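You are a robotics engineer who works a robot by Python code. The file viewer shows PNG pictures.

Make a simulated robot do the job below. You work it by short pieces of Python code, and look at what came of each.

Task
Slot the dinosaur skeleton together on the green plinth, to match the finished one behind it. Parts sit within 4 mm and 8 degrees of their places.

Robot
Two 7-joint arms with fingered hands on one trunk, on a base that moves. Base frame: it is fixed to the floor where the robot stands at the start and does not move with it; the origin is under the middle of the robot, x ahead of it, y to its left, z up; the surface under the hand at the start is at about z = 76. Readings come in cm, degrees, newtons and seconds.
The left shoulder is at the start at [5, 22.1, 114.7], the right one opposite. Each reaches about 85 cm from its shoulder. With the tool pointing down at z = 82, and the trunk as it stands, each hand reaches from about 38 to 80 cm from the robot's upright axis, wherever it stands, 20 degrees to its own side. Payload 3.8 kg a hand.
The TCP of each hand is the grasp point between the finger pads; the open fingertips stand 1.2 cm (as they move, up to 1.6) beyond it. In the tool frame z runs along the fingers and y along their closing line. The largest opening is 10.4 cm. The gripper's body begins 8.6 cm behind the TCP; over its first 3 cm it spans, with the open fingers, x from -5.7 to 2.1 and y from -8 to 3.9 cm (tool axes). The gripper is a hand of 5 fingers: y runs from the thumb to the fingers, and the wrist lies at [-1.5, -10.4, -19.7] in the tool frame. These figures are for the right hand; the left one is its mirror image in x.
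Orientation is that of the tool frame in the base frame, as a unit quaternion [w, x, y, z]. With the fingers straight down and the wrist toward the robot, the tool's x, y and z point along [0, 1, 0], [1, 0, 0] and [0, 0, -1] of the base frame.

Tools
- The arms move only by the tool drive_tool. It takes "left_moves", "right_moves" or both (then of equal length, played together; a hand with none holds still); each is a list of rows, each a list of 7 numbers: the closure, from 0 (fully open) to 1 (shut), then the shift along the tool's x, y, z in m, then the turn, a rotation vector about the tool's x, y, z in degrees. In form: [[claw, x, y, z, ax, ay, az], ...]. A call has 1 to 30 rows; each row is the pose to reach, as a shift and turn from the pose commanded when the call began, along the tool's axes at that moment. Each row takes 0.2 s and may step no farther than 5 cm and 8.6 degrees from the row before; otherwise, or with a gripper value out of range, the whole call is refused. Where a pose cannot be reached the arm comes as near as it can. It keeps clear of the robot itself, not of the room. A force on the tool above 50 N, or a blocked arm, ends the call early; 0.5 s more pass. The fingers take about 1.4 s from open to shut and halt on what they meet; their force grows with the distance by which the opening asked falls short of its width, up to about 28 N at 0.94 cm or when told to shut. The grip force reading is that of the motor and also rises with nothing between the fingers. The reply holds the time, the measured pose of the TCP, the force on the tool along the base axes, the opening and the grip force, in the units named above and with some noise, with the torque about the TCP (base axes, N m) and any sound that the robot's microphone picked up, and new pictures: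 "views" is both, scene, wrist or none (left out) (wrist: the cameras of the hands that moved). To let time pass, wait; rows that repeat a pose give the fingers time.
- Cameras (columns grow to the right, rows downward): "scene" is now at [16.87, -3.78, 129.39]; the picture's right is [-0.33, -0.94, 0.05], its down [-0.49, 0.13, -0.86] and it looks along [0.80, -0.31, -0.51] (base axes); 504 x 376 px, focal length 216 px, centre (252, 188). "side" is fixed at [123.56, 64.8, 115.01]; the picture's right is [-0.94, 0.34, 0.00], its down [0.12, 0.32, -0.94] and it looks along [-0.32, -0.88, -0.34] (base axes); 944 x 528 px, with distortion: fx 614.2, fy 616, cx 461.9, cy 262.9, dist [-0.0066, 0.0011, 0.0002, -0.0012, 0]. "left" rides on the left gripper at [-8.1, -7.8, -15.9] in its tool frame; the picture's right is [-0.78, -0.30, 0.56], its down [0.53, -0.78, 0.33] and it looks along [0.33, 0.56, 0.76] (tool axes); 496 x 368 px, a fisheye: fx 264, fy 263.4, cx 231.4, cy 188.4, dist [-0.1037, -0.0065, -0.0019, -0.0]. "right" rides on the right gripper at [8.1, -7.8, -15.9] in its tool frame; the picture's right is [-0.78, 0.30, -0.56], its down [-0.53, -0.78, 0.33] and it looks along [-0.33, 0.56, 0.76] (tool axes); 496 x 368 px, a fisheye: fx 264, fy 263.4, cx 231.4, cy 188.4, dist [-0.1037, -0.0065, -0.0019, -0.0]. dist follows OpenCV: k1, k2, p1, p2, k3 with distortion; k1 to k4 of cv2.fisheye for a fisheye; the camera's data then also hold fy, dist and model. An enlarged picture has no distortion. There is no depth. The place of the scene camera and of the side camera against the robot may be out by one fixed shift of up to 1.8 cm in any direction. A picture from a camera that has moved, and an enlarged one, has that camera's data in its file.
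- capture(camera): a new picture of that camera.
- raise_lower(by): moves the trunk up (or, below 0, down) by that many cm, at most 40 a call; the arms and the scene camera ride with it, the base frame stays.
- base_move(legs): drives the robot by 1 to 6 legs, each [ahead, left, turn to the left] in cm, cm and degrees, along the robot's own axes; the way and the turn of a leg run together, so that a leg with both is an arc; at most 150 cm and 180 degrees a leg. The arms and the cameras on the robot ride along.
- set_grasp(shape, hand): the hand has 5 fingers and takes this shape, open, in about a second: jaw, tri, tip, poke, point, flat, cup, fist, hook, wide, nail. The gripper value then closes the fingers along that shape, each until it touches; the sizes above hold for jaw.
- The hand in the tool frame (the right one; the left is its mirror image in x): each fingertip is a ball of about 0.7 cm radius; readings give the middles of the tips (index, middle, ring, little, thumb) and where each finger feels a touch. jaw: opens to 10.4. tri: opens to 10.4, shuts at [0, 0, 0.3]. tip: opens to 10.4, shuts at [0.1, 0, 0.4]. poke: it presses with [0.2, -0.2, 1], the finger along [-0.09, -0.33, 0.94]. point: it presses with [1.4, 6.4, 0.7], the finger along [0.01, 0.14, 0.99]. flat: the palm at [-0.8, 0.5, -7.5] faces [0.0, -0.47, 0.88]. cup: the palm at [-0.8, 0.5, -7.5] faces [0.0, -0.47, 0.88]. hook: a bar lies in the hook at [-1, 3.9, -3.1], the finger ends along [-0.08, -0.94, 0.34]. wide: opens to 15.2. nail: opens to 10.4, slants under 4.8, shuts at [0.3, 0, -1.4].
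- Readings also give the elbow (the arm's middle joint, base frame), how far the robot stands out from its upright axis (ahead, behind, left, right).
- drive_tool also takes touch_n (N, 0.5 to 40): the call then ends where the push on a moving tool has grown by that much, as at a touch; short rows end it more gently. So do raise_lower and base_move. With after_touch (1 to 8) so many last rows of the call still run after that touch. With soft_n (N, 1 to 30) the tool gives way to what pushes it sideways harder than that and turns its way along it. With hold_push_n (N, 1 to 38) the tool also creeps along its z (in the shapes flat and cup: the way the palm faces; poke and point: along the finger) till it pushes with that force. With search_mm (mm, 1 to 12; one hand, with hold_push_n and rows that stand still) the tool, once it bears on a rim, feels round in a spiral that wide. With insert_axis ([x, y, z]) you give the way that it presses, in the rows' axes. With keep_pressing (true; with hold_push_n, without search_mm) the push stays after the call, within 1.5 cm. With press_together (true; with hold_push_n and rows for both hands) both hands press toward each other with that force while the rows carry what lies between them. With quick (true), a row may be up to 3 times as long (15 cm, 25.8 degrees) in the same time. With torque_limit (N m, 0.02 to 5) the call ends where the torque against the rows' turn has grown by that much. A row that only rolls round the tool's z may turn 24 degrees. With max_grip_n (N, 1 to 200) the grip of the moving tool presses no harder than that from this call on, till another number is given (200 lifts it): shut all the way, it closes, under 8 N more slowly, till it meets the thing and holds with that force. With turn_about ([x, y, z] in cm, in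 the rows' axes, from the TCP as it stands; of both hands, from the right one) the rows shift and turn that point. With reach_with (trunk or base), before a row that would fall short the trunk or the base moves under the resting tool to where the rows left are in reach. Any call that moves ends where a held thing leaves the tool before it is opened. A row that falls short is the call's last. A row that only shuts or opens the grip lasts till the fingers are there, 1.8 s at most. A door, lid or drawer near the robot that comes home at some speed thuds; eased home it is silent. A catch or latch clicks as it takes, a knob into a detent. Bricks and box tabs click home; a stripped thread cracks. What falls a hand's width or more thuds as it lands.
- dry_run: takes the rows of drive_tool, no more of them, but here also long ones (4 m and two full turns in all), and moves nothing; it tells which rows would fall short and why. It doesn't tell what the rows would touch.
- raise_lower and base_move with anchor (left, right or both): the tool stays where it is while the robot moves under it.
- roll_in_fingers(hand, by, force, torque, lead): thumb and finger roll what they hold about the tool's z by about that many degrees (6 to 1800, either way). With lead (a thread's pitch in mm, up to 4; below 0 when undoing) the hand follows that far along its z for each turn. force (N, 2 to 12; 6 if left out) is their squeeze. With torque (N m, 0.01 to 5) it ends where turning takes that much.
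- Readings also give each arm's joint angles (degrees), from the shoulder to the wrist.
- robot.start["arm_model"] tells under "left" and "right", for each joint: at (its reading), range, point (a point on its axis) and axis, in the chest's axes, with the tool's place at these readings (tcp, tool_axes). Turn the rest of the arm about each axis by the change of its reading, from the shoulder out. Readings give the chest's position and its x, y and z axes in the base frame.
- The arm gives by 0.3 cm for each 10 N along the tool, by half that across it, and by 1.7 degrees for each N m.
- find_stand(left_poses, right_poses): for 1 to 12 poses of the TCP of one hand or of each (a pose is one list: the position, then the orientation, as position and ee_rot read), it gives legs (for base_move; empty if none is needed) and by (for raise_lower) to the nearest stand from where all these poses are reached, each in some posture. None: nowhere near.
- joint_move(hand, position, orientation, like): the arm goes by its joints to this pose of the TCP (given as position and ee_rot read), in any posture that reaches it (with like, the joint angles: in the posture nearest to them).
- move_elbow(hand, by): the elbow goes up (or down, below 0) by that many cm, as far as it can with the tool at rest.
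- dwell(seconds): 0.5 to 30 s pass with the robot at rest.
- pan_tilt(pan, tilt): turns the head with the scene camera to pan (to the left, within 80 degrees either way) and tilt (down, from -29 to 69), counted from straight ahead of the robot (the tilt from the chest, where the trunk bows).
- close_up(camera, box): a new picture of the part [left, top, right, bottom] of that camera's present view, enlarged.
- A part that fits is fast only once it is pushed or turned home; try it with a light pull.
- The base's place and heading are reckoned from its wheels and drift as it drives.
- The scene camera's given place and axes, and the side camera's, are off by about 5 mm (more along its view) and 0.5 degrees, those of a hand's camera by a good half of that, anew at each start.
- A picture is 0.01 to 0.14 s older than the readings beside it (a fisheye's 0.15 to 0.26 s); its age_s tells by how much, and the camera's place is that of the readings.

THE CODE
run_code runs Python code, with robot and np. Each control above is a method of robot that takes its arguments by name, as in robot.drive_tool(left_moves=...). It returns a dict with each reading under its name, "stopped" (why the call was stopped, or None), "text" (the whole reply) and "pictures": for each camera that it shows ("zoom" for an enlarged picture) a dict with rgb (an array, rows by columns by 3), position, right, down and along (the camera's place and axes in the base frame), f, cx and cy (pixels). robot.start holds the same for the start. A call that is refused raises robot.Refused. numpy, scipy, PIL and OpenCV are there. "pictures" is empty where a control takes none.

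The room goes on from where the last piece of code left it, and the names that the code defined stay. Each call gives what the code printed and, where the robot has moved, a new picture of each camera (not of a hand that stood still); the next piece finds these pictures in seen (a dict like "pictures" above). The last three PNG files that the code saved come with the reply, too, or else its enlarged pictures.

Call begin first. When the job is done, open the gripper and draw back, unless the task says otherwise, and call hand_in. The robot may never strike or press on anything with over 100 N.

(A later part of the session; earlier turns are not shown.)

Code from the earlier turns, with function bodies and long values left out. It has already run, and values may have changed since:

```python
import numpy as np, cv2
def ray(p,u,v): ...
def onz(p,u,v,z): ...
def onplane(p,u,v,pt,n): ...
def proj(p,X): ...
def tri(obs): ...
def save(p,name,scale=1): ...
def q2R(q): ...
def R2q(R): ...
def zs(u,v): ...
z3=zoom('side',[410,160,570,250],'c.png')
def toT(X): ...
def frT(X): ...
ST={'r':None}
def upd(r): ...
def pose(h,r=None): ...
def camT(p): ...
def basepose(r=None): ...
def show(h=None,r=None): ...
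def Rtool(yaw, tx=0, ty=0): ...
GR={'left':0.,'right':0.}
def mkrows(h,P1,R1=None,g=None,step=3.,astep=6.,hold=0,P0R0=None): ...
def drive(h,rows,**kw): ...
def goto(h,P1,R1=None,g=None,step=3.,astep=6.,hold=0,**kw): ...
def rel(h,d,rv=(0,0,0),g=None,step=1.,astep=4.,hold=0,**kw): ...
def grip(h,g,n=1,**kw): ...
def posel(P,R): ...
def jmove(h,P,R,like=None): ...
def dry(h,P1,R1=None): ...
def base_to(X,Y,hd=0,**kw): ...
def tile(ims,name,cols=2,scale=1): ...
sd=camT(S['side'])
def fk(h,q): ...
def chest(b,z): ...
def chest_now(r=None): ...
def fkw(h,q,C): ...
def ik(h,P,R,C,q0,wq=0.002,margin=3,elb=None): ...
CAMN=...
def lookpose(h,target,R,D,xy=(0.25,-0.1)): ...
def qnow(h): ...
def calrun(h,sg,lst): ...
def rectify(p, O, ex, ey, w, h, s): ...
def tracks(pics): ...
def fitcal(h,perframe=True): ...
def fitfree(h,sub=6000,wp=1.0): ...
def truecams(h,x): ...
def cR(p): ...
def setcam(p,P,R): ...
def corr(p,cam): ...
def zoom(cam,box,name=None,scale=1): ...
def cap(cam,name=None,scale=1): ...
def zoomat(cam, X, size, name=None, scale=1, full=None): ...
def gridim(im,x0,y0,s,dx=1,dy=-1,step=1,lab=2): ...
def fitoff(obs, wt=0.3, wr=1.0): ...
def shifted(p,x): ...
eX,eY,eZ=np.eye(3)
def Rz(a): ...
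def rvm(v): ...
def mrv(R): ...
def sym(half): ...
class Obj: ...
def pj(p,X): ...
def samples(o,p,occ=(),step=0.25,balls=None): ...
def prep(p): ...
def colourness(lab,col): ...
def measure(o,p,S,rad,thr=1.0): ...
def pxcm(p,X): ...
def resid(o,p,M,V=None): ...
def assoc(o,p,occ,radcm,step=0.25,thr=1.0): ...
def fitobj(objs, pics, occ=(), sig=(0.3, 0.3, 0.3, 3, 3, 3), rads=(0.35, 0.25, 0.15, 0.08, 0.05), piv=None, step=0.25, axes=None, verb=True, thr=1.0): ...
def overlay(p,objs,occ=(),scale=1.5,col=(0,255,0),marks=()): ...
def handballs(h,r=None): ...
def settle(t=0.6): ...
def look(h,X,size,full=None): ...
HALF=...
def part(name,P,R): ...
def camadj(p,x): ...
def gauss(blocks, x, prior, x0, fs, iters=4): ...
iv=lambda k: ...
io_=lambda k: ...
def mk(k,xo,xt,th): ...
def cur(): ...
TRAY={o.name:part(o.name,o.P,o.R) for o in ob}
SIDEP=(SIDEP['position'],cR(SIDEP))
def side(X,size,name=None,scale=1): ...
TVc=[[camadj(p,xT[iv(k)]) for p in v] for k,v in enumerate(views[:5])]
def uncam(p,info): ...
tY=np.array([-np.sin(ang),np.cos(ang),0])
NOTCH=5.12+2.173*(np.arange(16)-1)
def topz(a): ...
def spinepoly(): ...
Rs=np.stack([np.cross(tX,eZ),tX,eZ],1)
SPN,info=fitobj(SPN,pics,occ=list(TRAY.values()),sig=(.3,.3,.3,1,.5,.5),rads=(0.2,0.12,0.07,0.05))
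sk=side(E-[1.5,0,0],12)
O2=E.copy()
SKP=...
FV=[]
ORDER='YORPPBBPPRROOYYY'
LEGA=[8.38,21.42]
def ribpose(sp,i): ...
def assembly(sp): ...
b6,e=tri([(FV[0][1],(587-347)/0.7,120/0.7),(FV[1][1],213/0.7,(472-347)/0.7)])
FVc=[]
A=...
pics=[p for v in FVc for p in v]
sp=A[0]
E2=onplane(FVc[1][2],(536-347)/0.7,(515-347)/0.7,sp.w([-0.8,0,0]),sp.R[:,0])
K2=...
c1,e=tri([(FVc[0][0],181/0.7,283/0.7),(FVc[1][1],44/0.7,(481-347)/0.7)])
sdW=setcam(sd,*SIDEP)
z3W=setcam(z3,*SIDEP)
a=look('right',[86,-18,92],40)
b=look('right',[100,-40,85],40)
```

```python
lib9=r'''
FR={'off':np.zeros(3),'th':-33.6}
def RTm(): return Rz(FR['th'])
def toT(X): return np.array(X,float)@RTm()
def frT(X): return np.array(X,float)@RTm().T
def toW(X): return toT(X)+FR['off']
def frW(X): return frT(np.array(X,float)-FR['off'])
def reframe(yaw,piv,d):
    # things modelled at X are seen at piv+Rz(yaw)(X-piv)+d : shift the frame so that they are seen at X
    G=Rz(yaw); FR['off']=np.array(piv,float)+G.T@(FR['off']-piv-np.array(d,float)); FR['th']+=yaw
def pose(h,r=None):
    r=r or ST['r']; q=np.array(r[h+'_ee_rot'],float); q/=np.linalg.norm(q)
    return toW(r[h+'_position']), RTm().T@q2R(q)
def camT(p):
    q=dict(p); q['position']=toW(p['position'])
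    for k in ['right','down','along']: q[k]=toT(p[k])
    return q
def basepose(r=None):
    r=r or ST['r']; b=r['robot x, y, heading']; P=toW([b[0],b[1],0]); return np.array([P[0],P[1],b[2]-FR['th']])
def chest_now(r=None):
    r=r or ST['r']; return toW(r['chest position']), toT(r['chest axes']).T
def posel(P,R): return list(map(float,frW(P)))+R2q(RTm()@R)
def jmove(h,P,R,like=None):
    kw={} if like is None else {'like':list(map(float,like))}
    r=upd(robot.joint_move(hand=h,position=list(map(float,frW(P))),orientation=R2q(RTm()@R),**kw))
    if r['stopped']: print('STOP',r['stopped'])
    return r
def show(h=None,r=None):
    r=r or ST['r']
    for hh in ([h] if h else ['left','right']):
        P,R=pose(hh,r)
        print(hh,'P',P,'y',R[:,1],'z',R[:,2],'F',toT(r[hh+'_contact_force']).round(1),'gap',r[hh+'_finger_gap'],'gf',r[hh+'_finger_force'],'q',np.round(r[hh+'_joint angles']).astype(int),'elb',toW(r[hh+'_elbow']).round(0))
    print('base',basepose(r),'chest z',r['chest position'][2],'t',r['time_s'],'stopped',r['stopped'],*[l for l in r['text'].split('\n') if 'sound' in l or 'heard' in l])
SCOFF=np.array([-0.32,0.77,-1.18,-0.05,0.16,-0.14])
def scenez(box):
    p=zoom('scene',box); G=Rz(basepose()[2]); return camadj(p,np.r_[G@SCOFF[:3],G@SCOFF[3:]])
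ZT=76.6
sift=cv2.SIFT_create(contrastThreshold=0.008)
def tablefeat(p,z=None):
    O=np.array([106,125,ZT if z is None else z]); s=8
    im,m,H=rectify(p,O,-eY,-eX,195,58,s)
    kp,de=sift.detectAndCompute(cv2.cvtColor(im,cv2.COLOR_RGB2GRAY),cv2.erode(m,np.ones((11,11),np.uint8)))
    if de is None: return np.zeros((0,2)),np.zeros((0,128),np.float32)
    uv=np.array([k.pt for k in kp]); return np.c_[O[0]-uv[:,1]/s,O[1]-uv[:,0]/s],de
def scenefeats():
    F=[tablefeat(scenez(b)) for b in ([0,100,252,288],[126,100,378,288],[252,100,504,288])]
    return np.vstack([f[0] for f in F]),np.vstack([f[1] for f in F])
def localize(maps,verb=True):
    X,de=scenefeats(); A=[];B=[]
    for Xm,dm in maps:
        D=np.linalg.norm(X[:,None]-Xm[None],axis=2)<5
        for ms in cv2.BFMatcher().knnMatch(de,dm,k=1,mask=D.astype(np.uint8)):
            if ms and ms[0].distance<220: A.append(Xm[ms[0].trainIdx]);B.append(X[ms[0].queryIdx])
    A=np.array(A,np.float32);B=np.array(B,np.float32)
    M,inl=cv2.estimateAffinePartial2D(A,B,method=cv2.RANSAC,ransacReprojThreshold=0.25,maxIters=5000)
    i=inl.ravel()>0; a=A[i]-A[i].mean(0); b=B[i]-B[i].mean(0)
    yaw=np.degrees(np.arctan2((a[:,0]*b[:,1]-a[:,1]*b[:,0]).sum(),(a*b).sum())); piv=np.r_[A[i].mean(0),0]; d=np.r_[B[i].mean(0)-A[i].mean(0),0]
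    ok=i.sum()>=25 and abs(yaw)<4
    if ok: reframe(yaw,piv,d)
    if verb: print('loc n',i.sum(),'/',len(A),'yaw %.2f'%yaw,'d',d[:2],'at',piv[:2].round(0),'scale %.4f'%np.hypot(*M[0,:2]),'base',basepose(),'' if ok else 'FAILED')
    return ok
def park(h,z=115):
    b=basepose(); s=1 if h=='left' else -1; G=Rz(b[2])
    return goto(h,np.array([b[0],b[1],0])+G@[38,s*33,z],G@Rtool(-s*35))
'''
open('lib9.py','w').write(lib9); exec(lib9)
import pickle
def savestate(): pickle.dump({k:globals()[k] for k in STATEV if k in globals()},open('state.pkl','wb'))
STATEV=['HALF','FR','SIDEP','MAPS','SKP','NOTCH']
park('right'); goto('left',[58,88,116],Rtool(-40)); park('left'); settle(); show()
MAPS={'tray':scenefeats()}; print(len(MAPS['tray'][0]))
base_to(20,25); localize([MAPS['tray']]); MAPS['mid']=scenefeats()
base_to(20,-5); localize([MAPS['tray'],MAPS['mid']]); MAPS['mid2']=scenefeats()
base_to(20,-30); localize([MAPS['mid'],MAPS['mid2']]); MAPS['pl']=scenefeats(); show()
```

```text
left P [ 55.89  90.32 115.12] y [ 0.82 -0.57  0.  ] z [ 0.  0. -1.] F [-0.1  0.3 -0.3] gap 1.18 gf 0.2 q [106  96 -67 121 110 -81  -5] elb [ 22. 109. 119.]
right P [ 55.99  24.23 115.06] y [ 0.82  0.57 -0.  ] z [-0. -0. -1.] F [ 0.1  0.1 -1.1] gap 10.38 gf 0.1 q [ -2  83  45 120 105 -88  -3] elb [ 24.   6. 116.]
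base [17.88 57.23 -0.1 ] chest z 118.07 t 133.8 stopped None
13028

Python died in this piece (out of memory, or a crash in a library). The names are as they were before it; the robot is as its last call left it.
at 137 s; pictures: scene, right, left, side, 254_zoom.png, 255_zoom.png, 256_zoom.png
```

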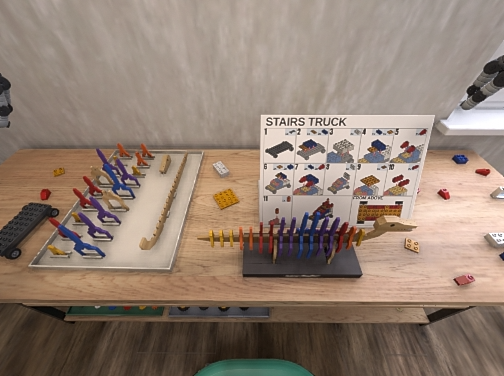

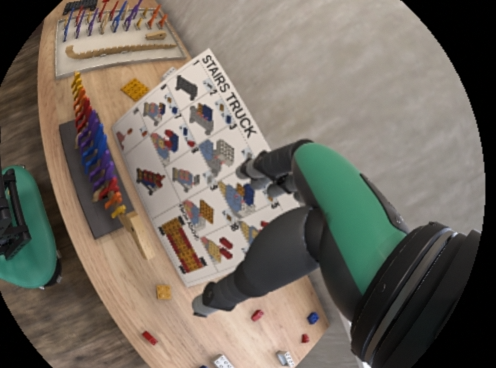

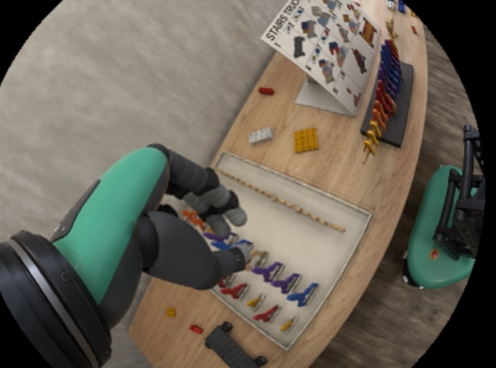

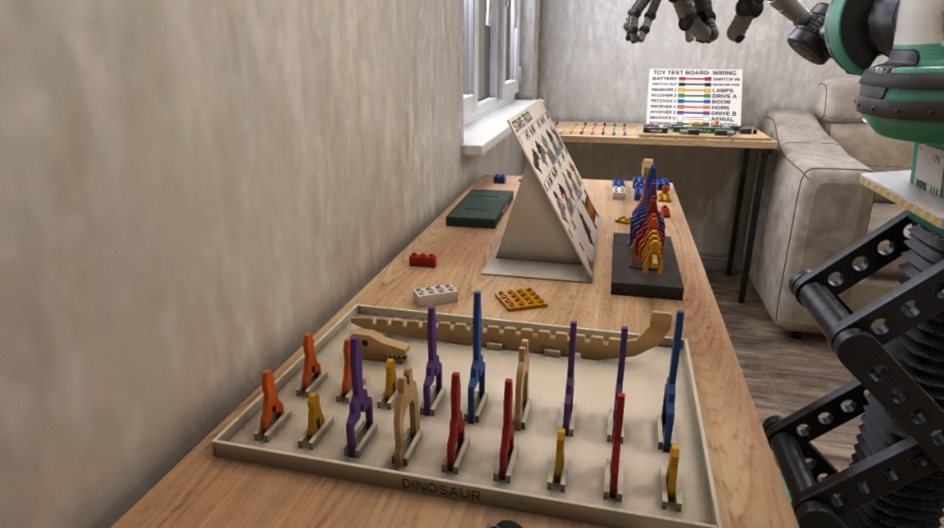

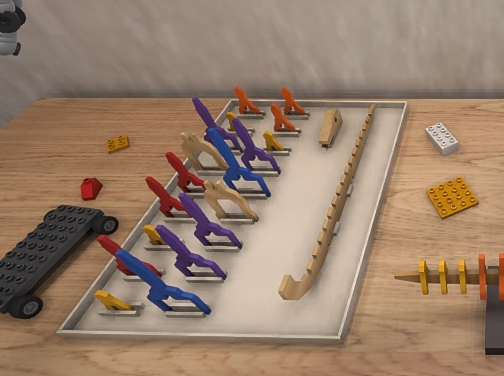

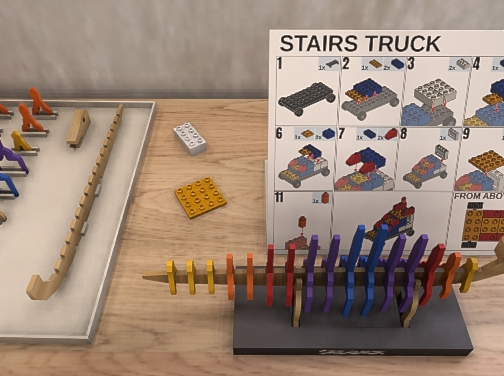

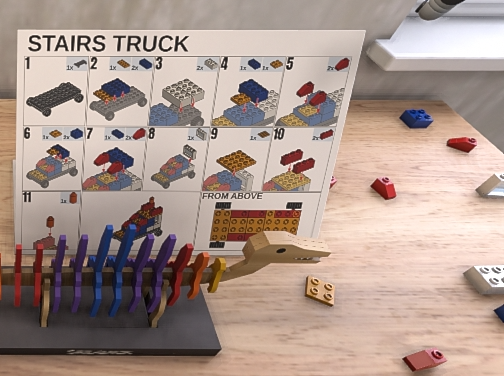

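```python
lib9=open('lib9.py').read()
lib9=lib9.replace("sift=cv2.SIFT_create(contrastThreshold=0.008)","sift=cv2.SIFT_create(nfeatures=1500,contrastThreshold=0.008)")
lib9=lib9.replace("D=np.linalg.norm(X[:,None]-Xm[None],axis=2)<5","D=cdist(X,Xm)<5").replace("FR={'off':np.zeros(3),'th':-33.6}","from scipy.spatial.distance import cdist\nif 'FR' not in globals(): FR={'off':np.zeros(3),'th':-33.6}")
open('lib9.py','w').write(lib9); exec(lib9)
def savestate(): pickle.dump({k:globals()[k] for k in STATEV if k in globals()},open('state.pkl','wb'))
STATEV=['HALF','FR','SIDEP','MAPS','SKP','NOTCH']
settle(); show()
FIN=A+[K2]
ps=[scenez([40,135,190,265]),scenez([190,200,320,285]),scenez([290,200,420,285])]
for grp,pp in [(list(TRAY.values())+[SPN],ps[:1]),(FIN,ps[1:])]:
    g,info=fitobj(grp,pp,sig=(1,1,.3,.05,.05,1),piv=[60,40,80],rads=(0.8,0.6,0.4,0.25,0.15,0.1),step=0.5)
g,info=fitobj(list(TRAY.values())+[SPN]+FIN,ps,sig=(1,1,.3,.05,.05,1),piv=[60,40,80],rads=(0.8,0.6,0.4,0.25,0.15,0.1),step=0.5)
tile([overlay(p,g,scale=1.2) for p in ps],'a.png',3)
```

```text
left P [ 58.45  57.9  115.05] y [ 0.82 -0.57  0.  ] z [ 0.  0. -1.] F [-0.2  0.2 -0.8] gap 1.18 gf 0.0 q [106  96 -67 121 110 -81  -6] elb [ 24.  77. 118.]
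right P [ 58.24  -8.07 115.05] y [ 0.82  0.57 -0.  ] z [-0. -0. -1.] F [0.1 0.3 0.3] gap 10.38 gf 0.0 q [ -2  83  45 120 105 -88  -3] elb [ 26. -26. 116.]
base [19.88 25.01 -0.4 ] chest z 118.13 t 137.4 stopped None
fit B1 dx [ 0.19 -0.72 -0.05 -0.01 -0.03 -0.17] sd [0.01 0.01 0.02 0.02 0.02 0.01] n 1421 frac 0.61 med 0.018
fit S dx [ 0.31  0.12  0.17 -0.07  0.04  0.03] sd [0.01 0.   0.02 0.03 0.04 0.02] n 1374 frac 0.71 med 0.013
fit B1 dx [ 0.67 -0.01 -0.3  -0.42  0.1  -0.46] sd [0.01 0.   0.01 0.02 0.03 0.01] n 2436 frac 0.30 med 0.045
at 137 s; pictures: scene, side, a.png
```

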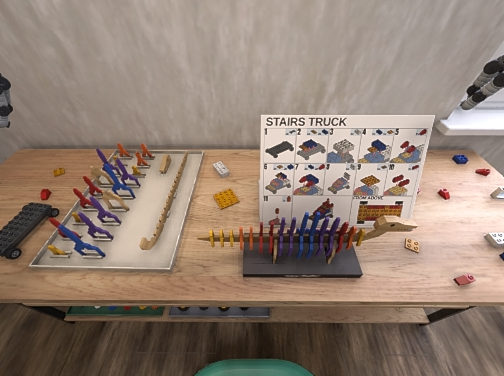

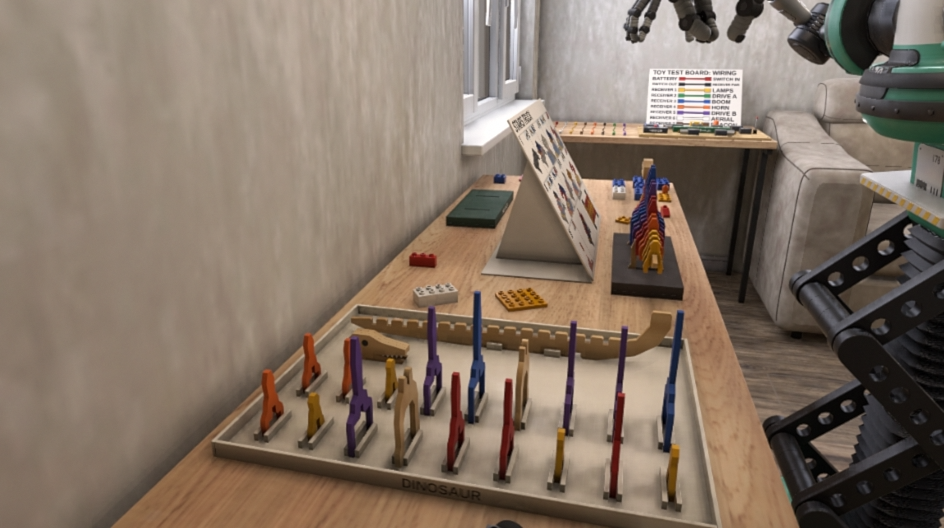

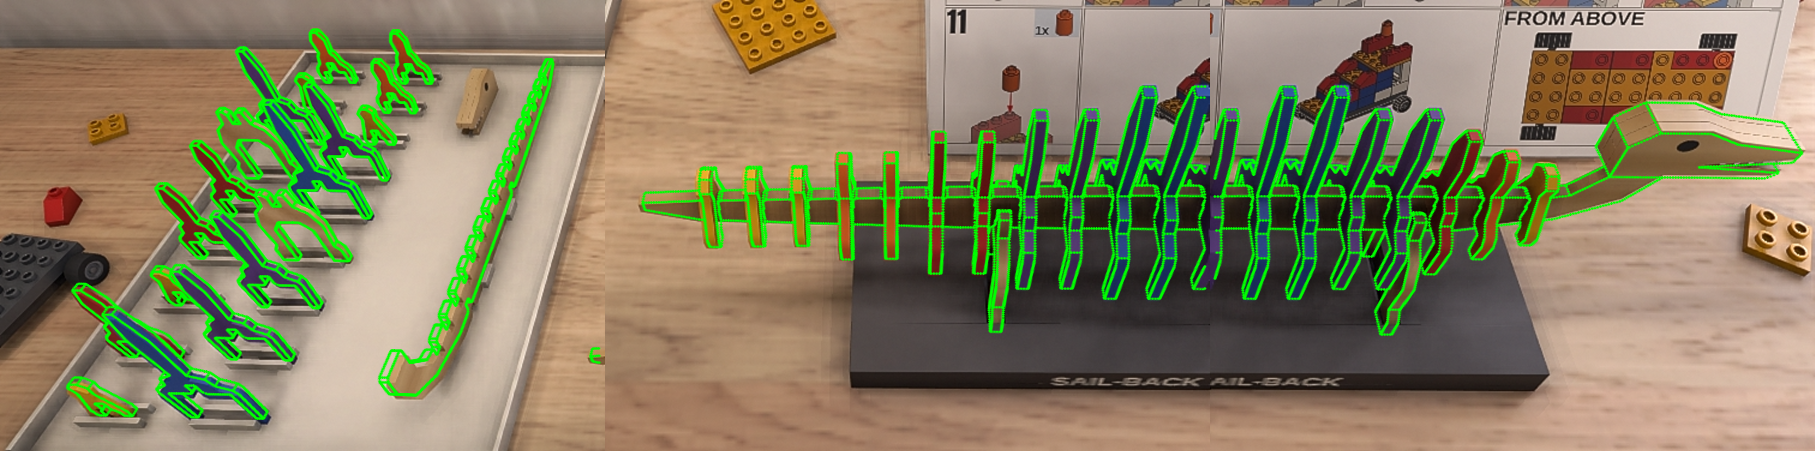

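```python
reframe(-0.17,np.array([60,40,80.]),[0.19,-0.72,0])
MAPS={'mid':scenefeats()}
base_to(20,-5); localize([MAPS['mid']]); MAPS['mid2']=scenefeats()
base_to(20,-38); localize([MAPS['mid2']]); MAPS['pl']=scenefeats(); show(); savestate()
g1=scenez([150,95,330,229]); save(g1,'a.png',2)
```

```text
loc n 23 / 425 yaw -0.02 d [ 0.09 -0.02] at [83. 14.] scale 1.0031 base [20.59 -4.99 -0.03] FAILED
loc n 119 / 493 yaw 0.13 d [-0.15 -0.3 ] at [ 76. -49.] scale 0.9981 base [ 19.99 -36.95  -0.36] 
left P [ 58.2   -4.29 115.19] y [ 0.82 -0.57  0.  ] z [ 0.  0. -1.] F [-0.9 -0.1 -0.8] gap 1.18 gf 0.0 q [106  96 -67 121 110 -81  -6] elb [ 24.  14. 119.]
right P [ 57.89 -70.31 115.07] y [ 0.82  0.57 -0.  ] z [-0. -0. -1.] F [ 0.6 -0.7  0.4] gap 10.38 gf 0.1 q [ -2  83  45 120 105 -88  -3] elb [ 26. -88. 116.]
base [ 19.99 -36.95  -0.36] chest z 118.02 t 143.3 stopped None
at 143 s; pictures: scene, right, left, side, a.png
```

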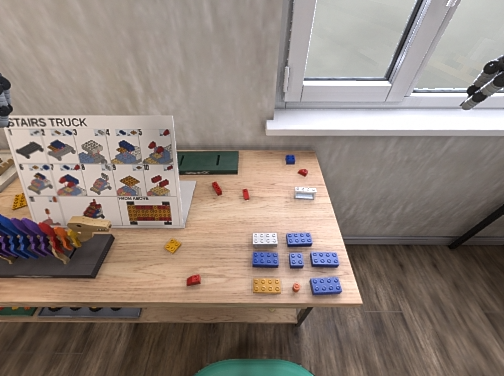

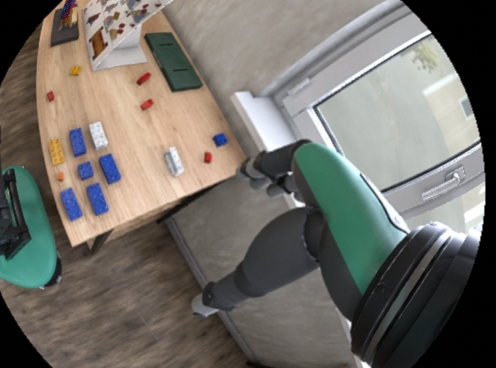

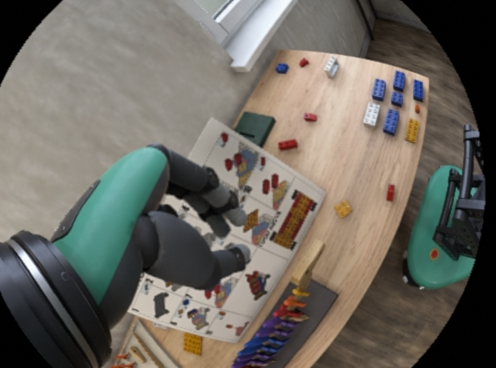

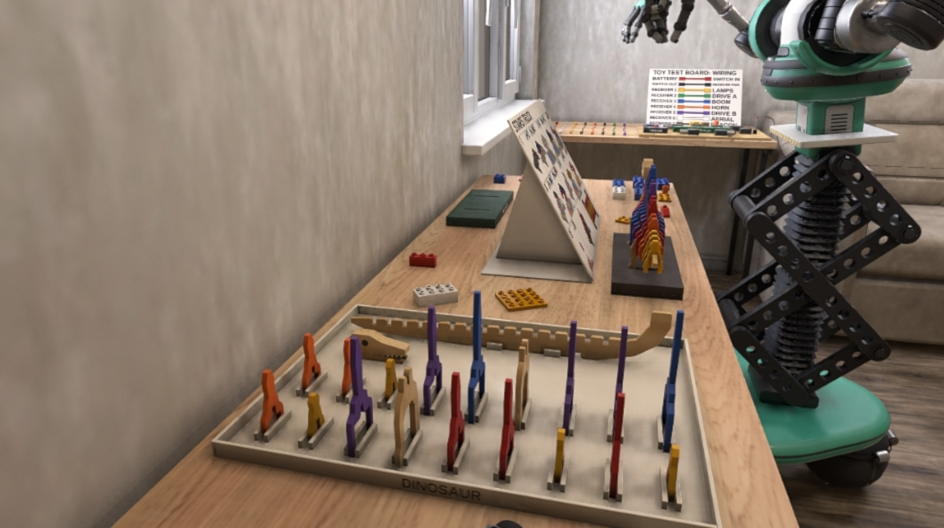

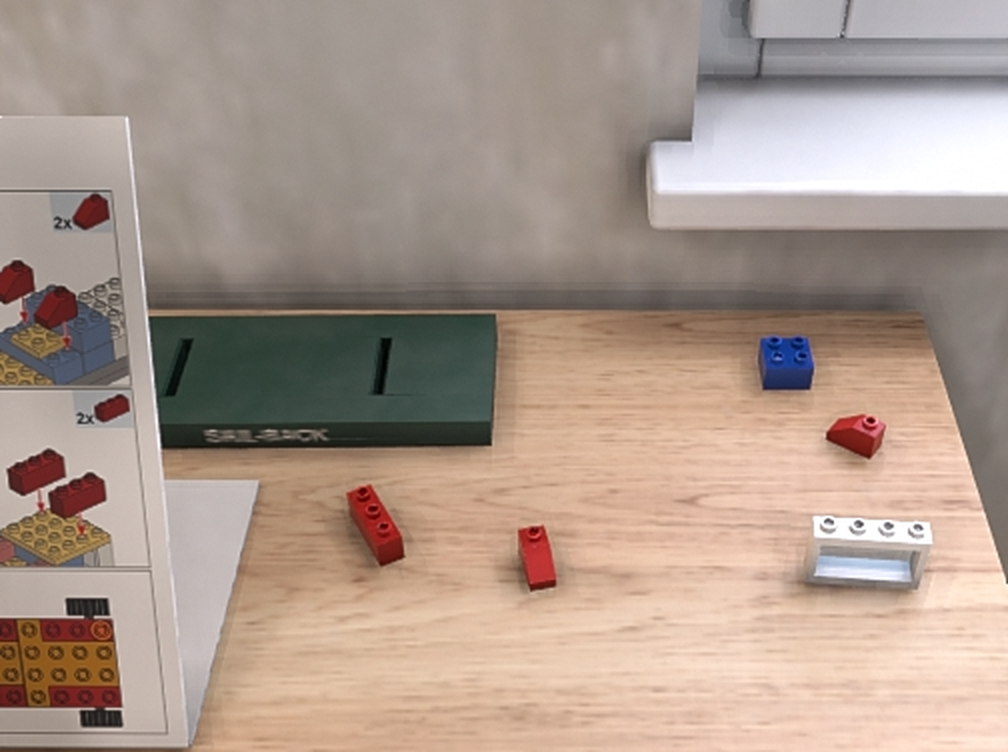

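```python
s1=zoom('side',[440,85,600,175]); s1=setcam(s1,*SIDEP); save(s1,'a.png')
base_to(27,-40); localize([MAPS['pl']])
P=np.array([80,-30,114.]); R=Rtool(10,0,0); print(ik('left',P,R,chest_now(),qnow('left')))
goto('left',[66,-12,116],Rtool(-10)); goto('left',P,R); settle(); show('left')
f=cap('left'); PV=[look('left',[95,-20,79],34,f)]
save(PV[0],'b.png',2)
g2=scenez([120,60,330,217]); save(g2,'c.png',1.5)
```

```text
loc n 815 / 1792 yaw 0.03 d [ 0.05 -0.03] at [ 82. -47.] scale 1.0012 base [ 27.43 -39.76   0.11] 
(array([112.29,  38.29, -81.65, 103.34,  70.65, -94.51,  71.88]), np.float64(0.0012596404901282561))
left P [ 79.96 -29.94 113.73] y [ 0.99  0.17 -0.01] z [-0.01 -0.   -1.  ] F [ 0.6 -0.1  0.2] gap 1.18 gf 0.0 q [107  38 -76 103  67 -97  70] elb [ 56.  -3. 123.]
base [ 27.4  -39.75   0.11] chest z 118.19 t 149.0 stopped None
at 149 s; pictures: scene, right, left, side, a.png, b.png, c.png
```

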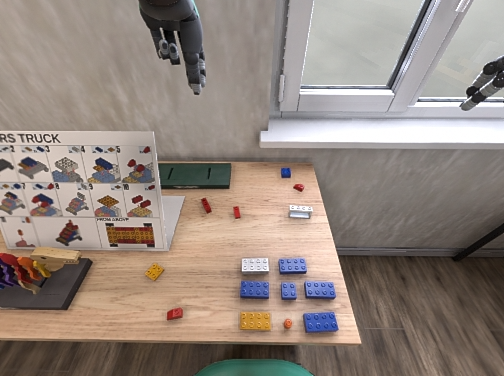

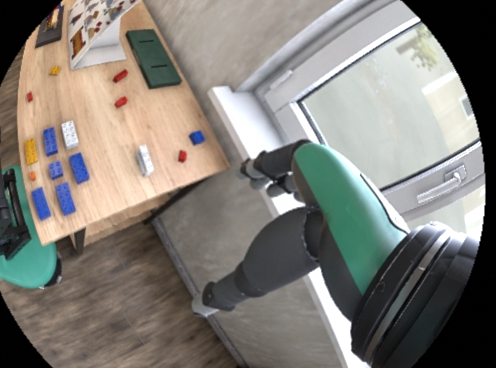

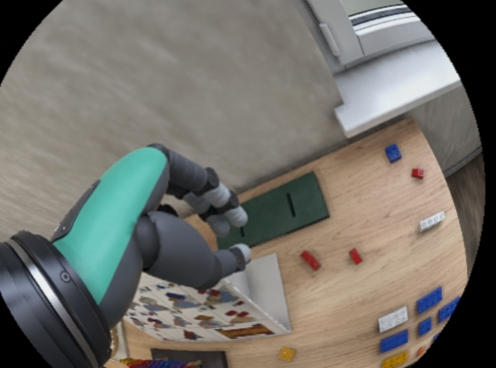

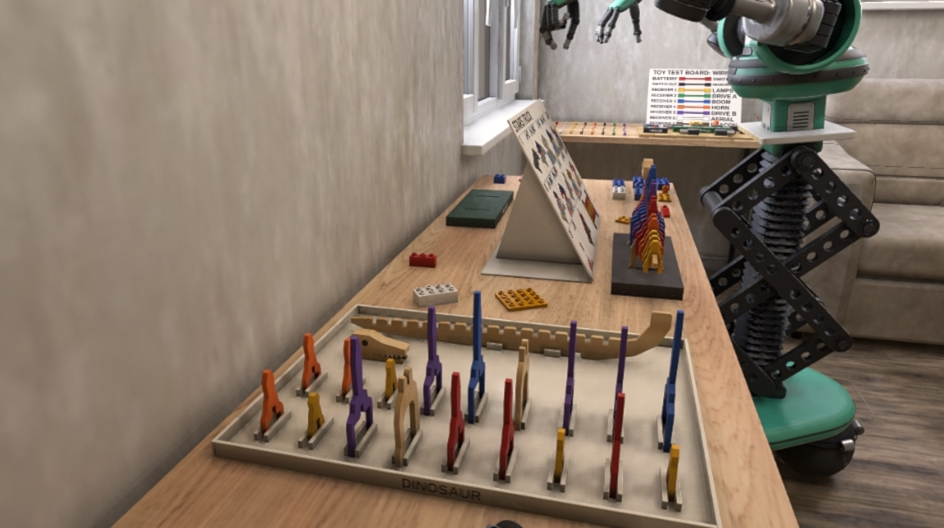

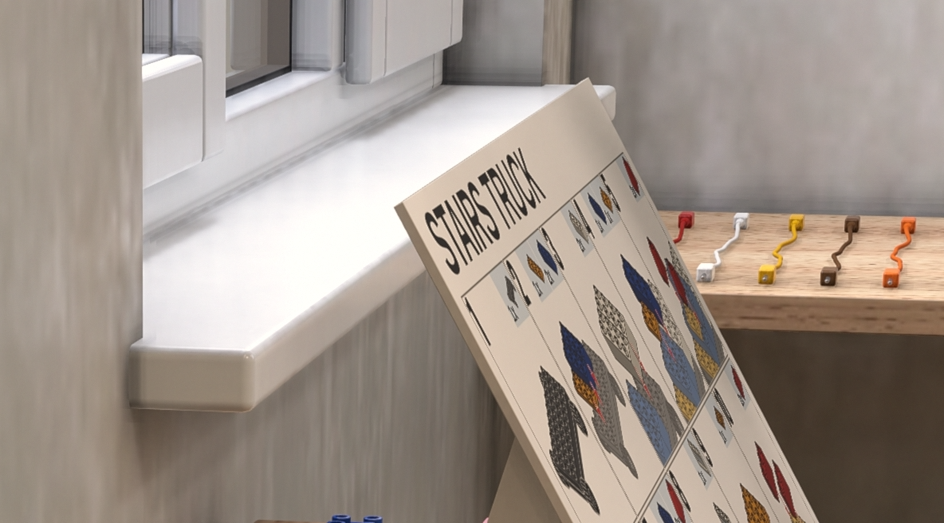

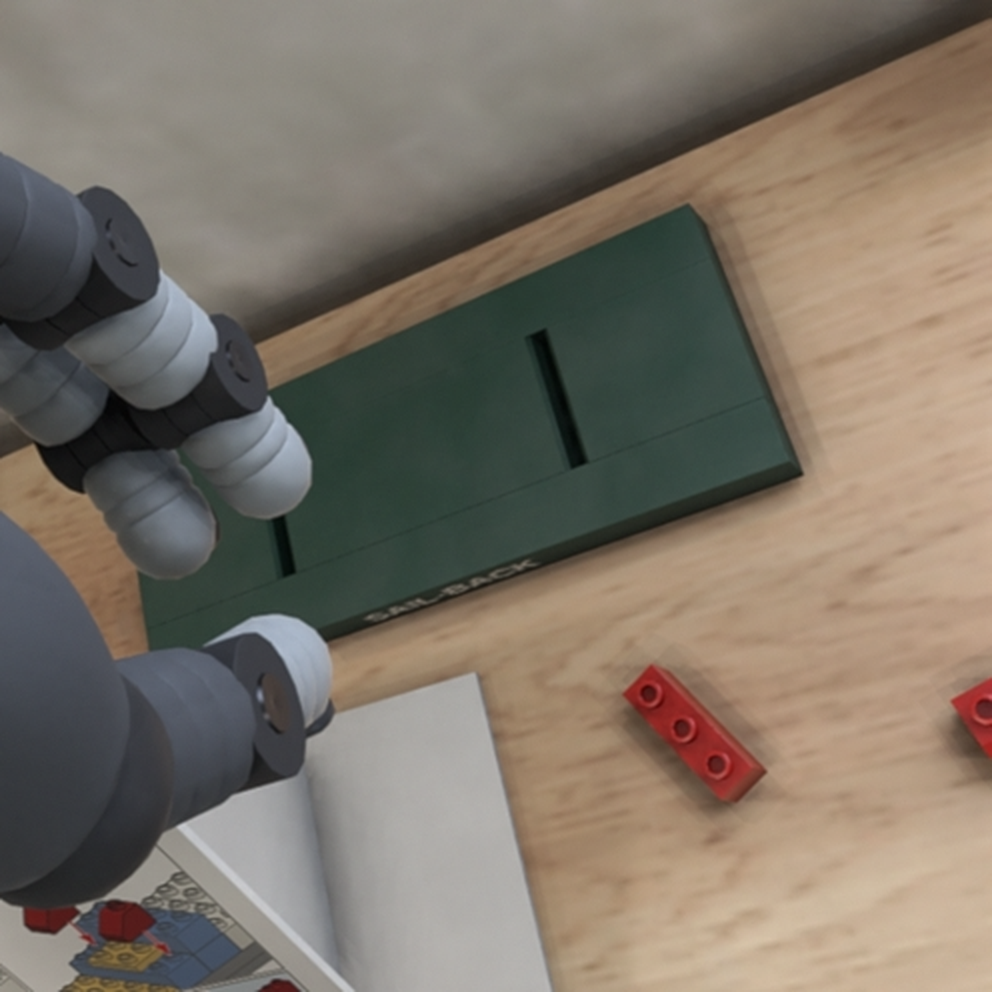

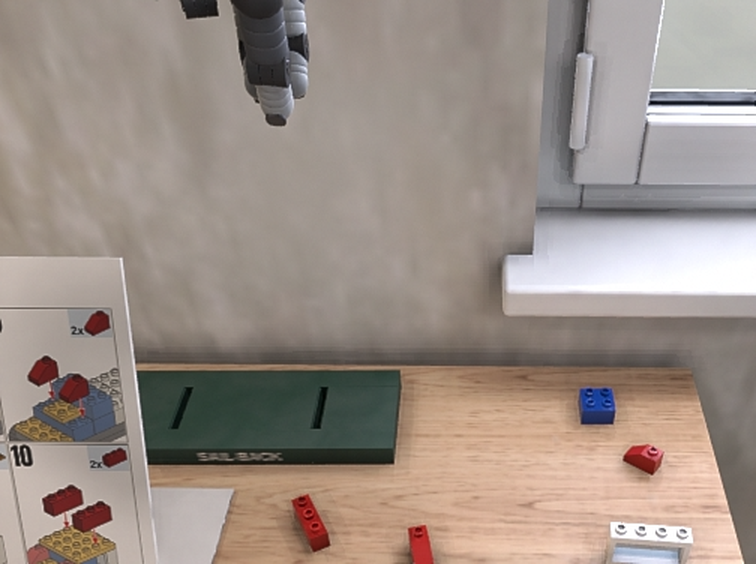

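```python
print('sign TR',tri([(s1,588,79),(g1,127/2,117/2),(g2,121/1.5,258/1.5)]))
print('sill front',tri([(s1,250,353),(g1,651/2,191/2),(g2,505/1.5,292/1.5)]))
print('sill wall',tri([(s1,132,346),(g1,650/2,142/2),(g2,505/1.5,255/1.5)]))
print('plinth fr top',tri([(z3W,608,180),(PV[0],794/2,459/2),(g2,396/1.5,449/1.5)]))
print('plinth br top',tri([(z3W,366,169),(PV[0],689/2,205/2),(g2,400/1.5,371/1.5)]))
print('sign TL',onplane(s1,395,207,[0,23.5,0],eY),onplane(s1,402,203,[0,23.5,0],eY))
for P,R in [([88,-14,113],Rtool(0,10,0)),([88,-8,113],Rtool(-20,10,0))]:
    q,e=ik('left',np.array(P),R,chest_now(),qnow('left')); print(q.round(0),e)
    if e>0.3: continue
    goto('left',P,R); settle(); show('left'); f=cap('left'); PV+=[look('left',[95,-26,79],18,f),look('left',[95,-12,79],18,f)]
tile(PV[1:],'a.png',2,1.3)
```

```text
sign TR (array([ 82.27, -18.11, 103.01]), [0.07, 0.06, 0.03])
sill front (array([ 99.88, -41.94,  88.64]), [0.15, 0.09, 0.12])
sill wall (array([105.54, -42.13,  88.78]), [0.12, 0.1, 0.05])
plinth fr top (array([ 89.88, -32.35,  78.98]), [0.15, 0.26, 0.15])
plinth br top (array([100.63, -32.09,  79.  ]), [0.08, 0.22, 0.21])
sign TL [ 82.96  23.5  102.81] [ 82.78  23.5  102.92]
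[104.  45. -73.  75.  76. -89.  28.] 0.0008990228640017715
left P [ 87.82 -13.89 113.07] y [ 0.99  0.   -0.17] z [-0.17  0.01 -0.99] F [-0.7  0.5 -0.3] gap 1.18 gf 0.1 q [105  45 -75  76  77 -89  29] elb [ 53.   0. 122.]
base [ 27.4  -39.75   0.11] chest z 118.19 t 151.9 stopped None
[103.  48. -71.  67.  85. -87.  -2.] 0.0005393238355081463
left P [ 88.08  -7.98 113.12] y [ 0.93 -0.34 -0.17] z [-0.16  0.06 -0.99] F [0.5 0.2 0.2] gap 1.18 gf 0.0 q [103  48 -70  66  85 -87  -2] elb [ 53.   2. 121.]
base [ 27.4  -39.75   0.11] chest z 118.19 t 153.7 stopped None
at 154 s; pictures: scene, left, side, a.png
```

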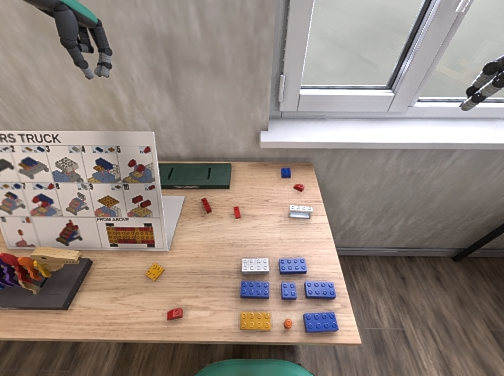

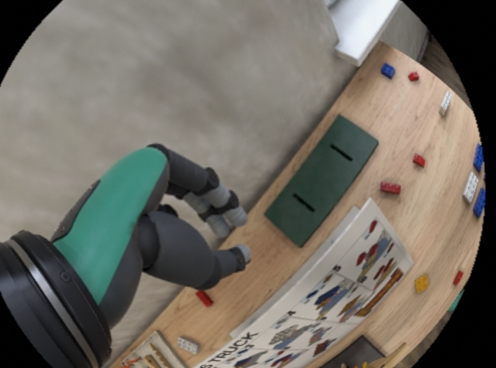

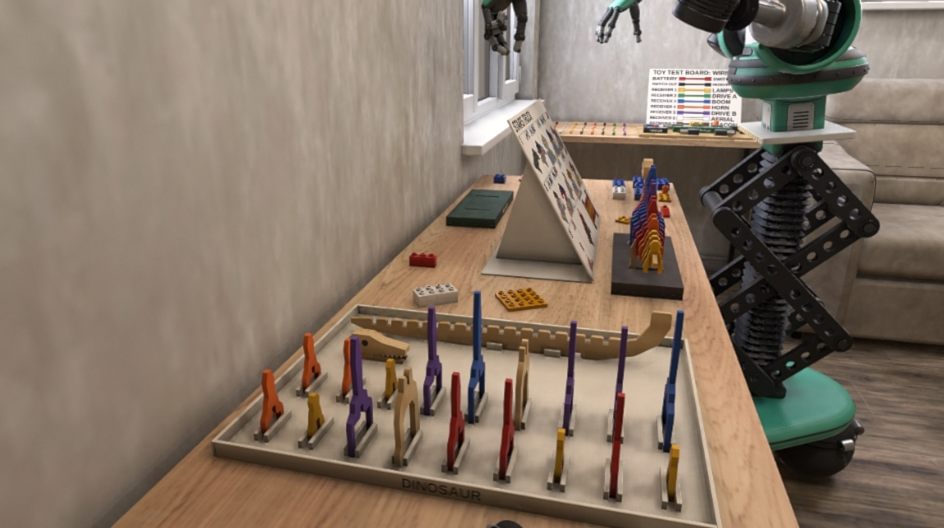

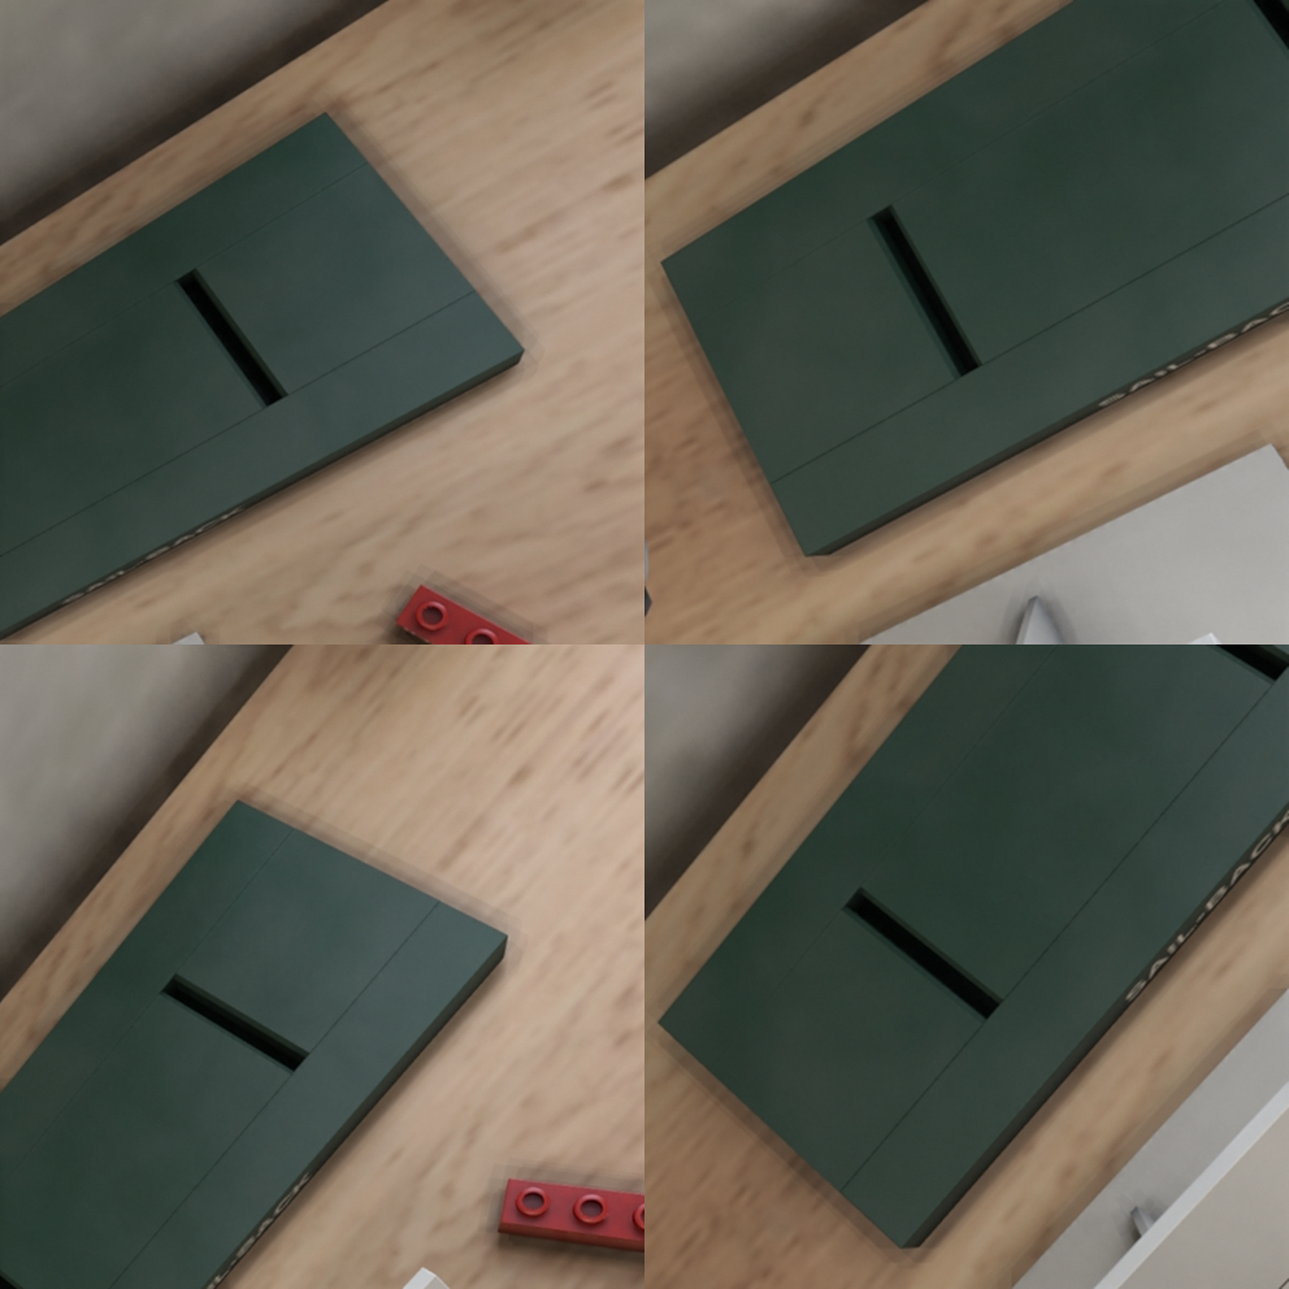

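```python
k=1.3; o=644.8
C=[tri([(PV[1],326/k,113/k),(PV[3],238/k,(800-o)/k),(PV[0],689/2,205/2)]),tri([(PV[1],524/k,350/k),(PV[3],508/k,(936-o)/k),(PV[0],794/2,459/2)]),
   tri([(PV[2],(661-o)/k,262/k),(PV[4],(658-o)/k,(1023-o)/k)]),tri([(PV[2],(807-o)/k,556/k),(PV[4],(903-o)/k,(1247-o)/k)])]
for c_ in C: print(c_)
ims=[]
for pp,cs in [((PV[1],PV[2]),((326,113),(524,350),(661-o,262),(807-o,556))),((PV[3],PV[4]),((238,800-o),(508,936-o),(658-o,1023-o),(903-o,1247-o)))]:
    Q=[onz(pp[i//2],cs[i][0]/k,cs[i][1]/k,78.9) for i in range(4)]; print(np.array(Q),np.linalg.norm(Q[0]-Q[1]),np.linalg.norm(Q[2]-Q[3]),np.linalg.norm(Q[0]-Q[2]),np.linalg.norm(Q[1]-Q[3]))
    ey=(Q[2]+Q[3]-Q[0]-Q[1]); ey/=np.linalg.norm(ey); ex=np.cross(ey,eZ); c0=np.mean(Q,0); print('centre',c0,np.degrees(np.arctan2(ex[1],ex[0])))
    for p,a0 in zip(pp,[-8.5,4.5]):
        im,m,H=rectify(p,c0+ey*a0-ex*4,ex,ey,8,4,100); im=np.clip(im.astype(float)*2.5,0,255).astype(np.uint8); ims.append(gridim(im,-4,a0,100,1,1,1,1))
tile(ims,'a.png',2)
```

```text
(array([101.09, -32.1 ,  78.53]), [0.06, 0.07, 0.02])
(array([ 90.32, -32.21,  78.19]), [0.08, 0.13, 0.1])
(array([101.21,  -4.2 ,  78.12]), [0.08, 0.08])
(array([90.21, -4.34, 78.37]), [0.1, 0.1])
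[[101.01 -31.99  78.9 ]
 [ 90.25 -32.    78.9 ]
 [101.02  -4.45  78.9 ]
 [ 90.23  -4.5   78.9 ]] 10.757302573760626 10.797783844270025 27.547702048148263 27.50848110724484
centre [ 95.63 -18.23  78.9 ] 0.014692032406126794
[[100.87 -31.99  78.9 ]
 [ 90.06 -31.99  78.9 ]
 [100.82  -4.38  78.9 ]
 [ 90.02  -4.47  78.9 ]] 10.816293691106793 10.808450065897892 27.60900630204255 27.516851435703874
centre [ 95.44 -18.21  78.9 ] 0.09754016543481386
at 154 s; pictures: a.png
```

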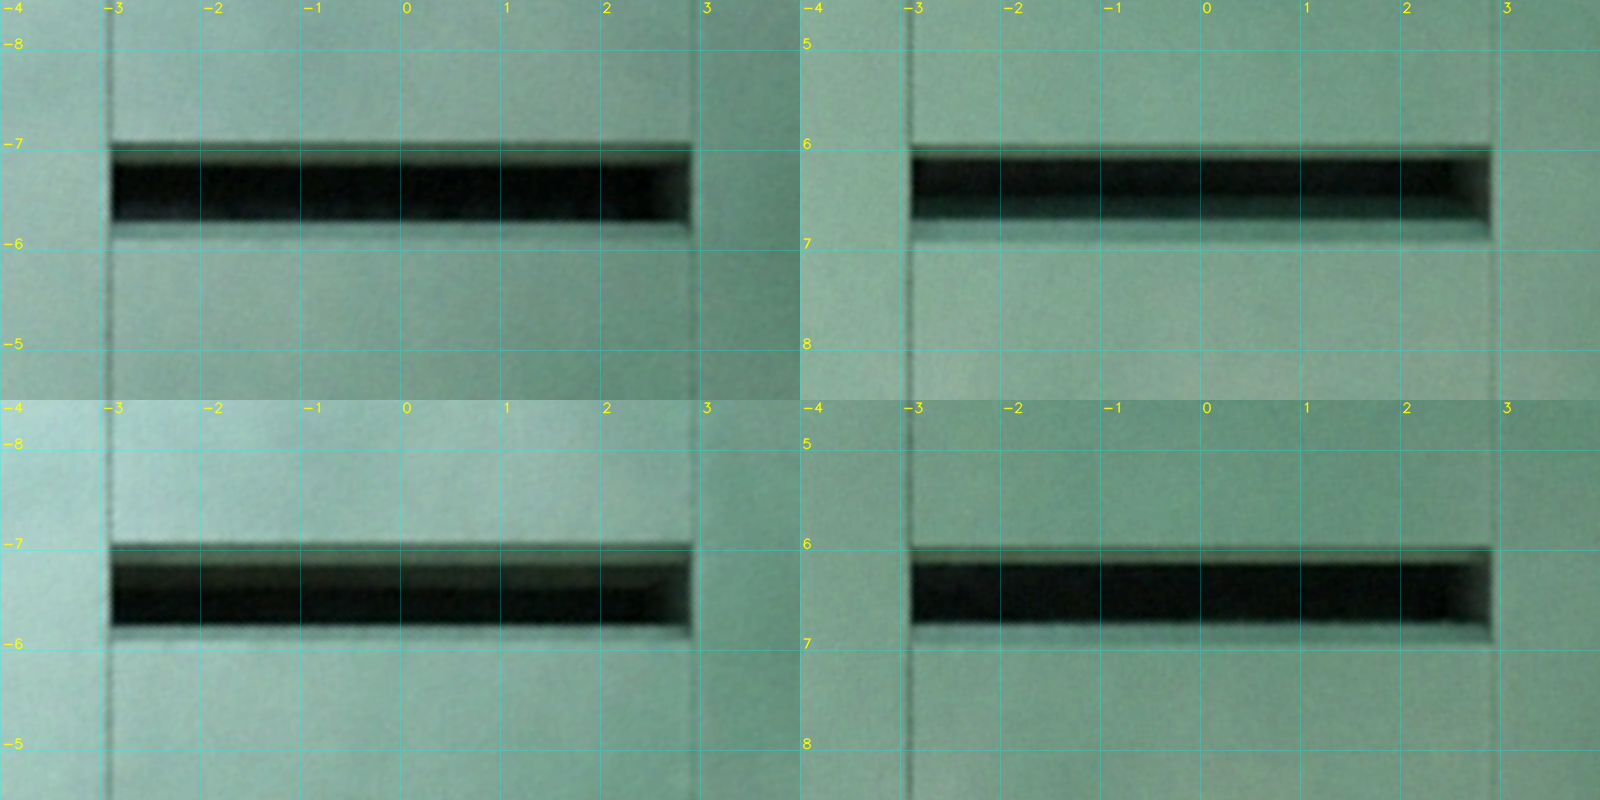

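```python
lib10=r'''
def armspheres(h,q,C,tips=None):
    P,R,pts,axs=fkw(h,q,C); sx=1 if h=='right' else -1; B=[]
    def seg(a,b,ra,rb,n,tag):
        for f in np.linspace(0,1,n): B.append((np.array(a)*(1-f)+np.array(b)*f,ra*(1-f)+rb*f,tag))
    T=lambda v:P+R@(np.array(v,float)*[sx,1,1])
    seg(pts[1],pts[3],5.5,4.5,7,'upper'); seg(pts[3]-axs[3]*2.5,pts[3]+axs[3]*2.5,5.3,5.3,3,'elbow')
    seg(pts[4],pts[5],3.0,2.7,12,'fore'); seg(pts[5]-axs[5]*2.6,pts[5]+axs[5]*2.6,3.6,3.6,3,'wrist')
    seg(pts[5],T([-1.5,-7.0,-15.2]),3.4,3.7,4,'flange')
    seg(T([-1.5,-5,-12]),T([0.3,1.5,-9.2]),2.6,1.6,5,'palm'); seg(T([-2.5,-4,-11.5]),T([-4.2,1.5,-9]),2.2,1.5,5,'palm')
    seg(T([0,-4.2,-9.5]),T([0,-4.0,-6.5]),2.0,1.7,3,'thumb')
    seg(T([8.1,-7.8,-15.9])-R@CAMN[h][1][:,2]*1.6,T([8.1,-7.8,-15.9])-R@CAMN[h][1][:,2]*1.6,2.8,2.8,1,'cam'); seg(T([8.5,-8.5,-17]),T([0.5,-8.3,-16.5]),1.5,1.5,5,'cam')
    return B
def boxd(X,lo,hi): return np.linalg.norm(np.maximum(np.maximum(np.array(lo)-X,X-np.array(hi)),0),axis=-1)
def envd(X):
    X=np.atleast_2d(X); a=np.array([69.3,76.6]); b=np.array([82.8,103.0]); d=b-a
    t=np.clip(((X[:,[0,2]]-a)@d)/(d@d),0,1); dd=np.linalg.norm(X[:,[0,2]]-a-t[:,None]*d,axis=1)
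    dy=np.maximum(np.maximum(-18.2-X[:,1],X[:,1]-23.6),0)
    return {'sign':np.hypot(dd,dy)-0.15,'wedge':boxd(X,[75,-14,76],[83,19,94]),'wall':105.3-X[:,0],'sill':boxd(X,[99.8,-200,85.5],[110,-42,88.8]),'table':boxd(X,[48.5,-64,73],[105,122,77]),'model':boxd(X,[56,-10,76],[63,39,94.6])}
def clearance(h,q,C):
    B=armspheres(h,q,C); X=np.array([b[0] for b in B]); r=np.array([b[1] for b in B]); best=(99,'','')
    for k,d in envd(X).items():
        i=np.argmin(d-r)
        if d[i]-r[i]<best[0]: best=(round(float(d[i]-r[i]),1),k,B[i][2])
    return best
def drawarm(p,h,scale=1):
    im=cv2.resize(p['rgb'],None,fx=scale,fy=scale)
    for X,r,t in armspheres(h,qnow(h),chest_now()):
        if (X-p['position'])@p['along']<8: continue
        u,v=pj(p,X[None])[0]*scale; cv2.circle(im,(int(u),int(v)),int(r*pxcm(p,X)*scale),(255,255,0),1,cv2.LINE_AA)
    return im
def safe(h,P,R,minc=1.0,n=6,verb=False):
    P0,R0=pose(h); q=qnow(h); C=chest_now(); rv=mrv(R@R0.T); worst=(99,); ee=0
    for f in np.linspace(0,1,n+1)[1:]:
        q,e=ik(h,P0+(np.array(P)-P0)*f,rvm(rv*f)@R0,C,q,margin=0); c=clearance(h,q,C); ee=max(ee,e)
        if c[0]<worst[0]: worst=c
    if verb or ee>0.3 or worst[0]<minc: print('check',np.array(P),'ik %.2f'%ee,worst,q.round(0))
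    return ee<0.3 and worst[0]>=minc
def go(h,P,R=None,minc=1.0,**kw):
    if R is None: R=pose(h)[1]
    if not safe(h,P,R,minc): raise RuntimeError('unsafe move')
    r=goto(h,P,R,**kw); e=np.linalg.norm(pose(h)[0]-P)
    if e>0.8 and not kw.get('touch_n'): print('MISS',e); raise RuntimeError('fell short')
    return r
'''
open('lib10.py','w').write(lib10); exec(lib10)
go('left',[90,-30,112],Rtool(0,5,0)); r=upd(robot.set_grasp(shape='tip',hand='left')); GR['left']=0; grip('left',0.75,2)
go('left',[93,-30,94],Rtool(0,10,0)); settle(); show('left'); print(clearance('left',qnow('left'),chest_now()))
p=side([82,-28,103],52); save(drawarm(p,'left',1.6),'a.png')
p2=scenez([20,0,330,230]); save(drawarm(p2,'left',2),'b.png')
```

```text
left P [ 93.13 -29.85  94.07] y [ 0.99  0.   -0.17] z [-0.17 -0.   -0.99] F [-0.3 -0.2 -0.2] gap 2.72 gf 0.1 q [ 91  23 -84  64  65 -71  44] elb [ 59.  -9. 115.]
base [ 27.4  -39.75   0.11] chest z 118.09 t 161.3 stopped None
(7.6, 'wall', 'palm')
at 161 s; pictures: scene, left, side, a.png, b.png
```

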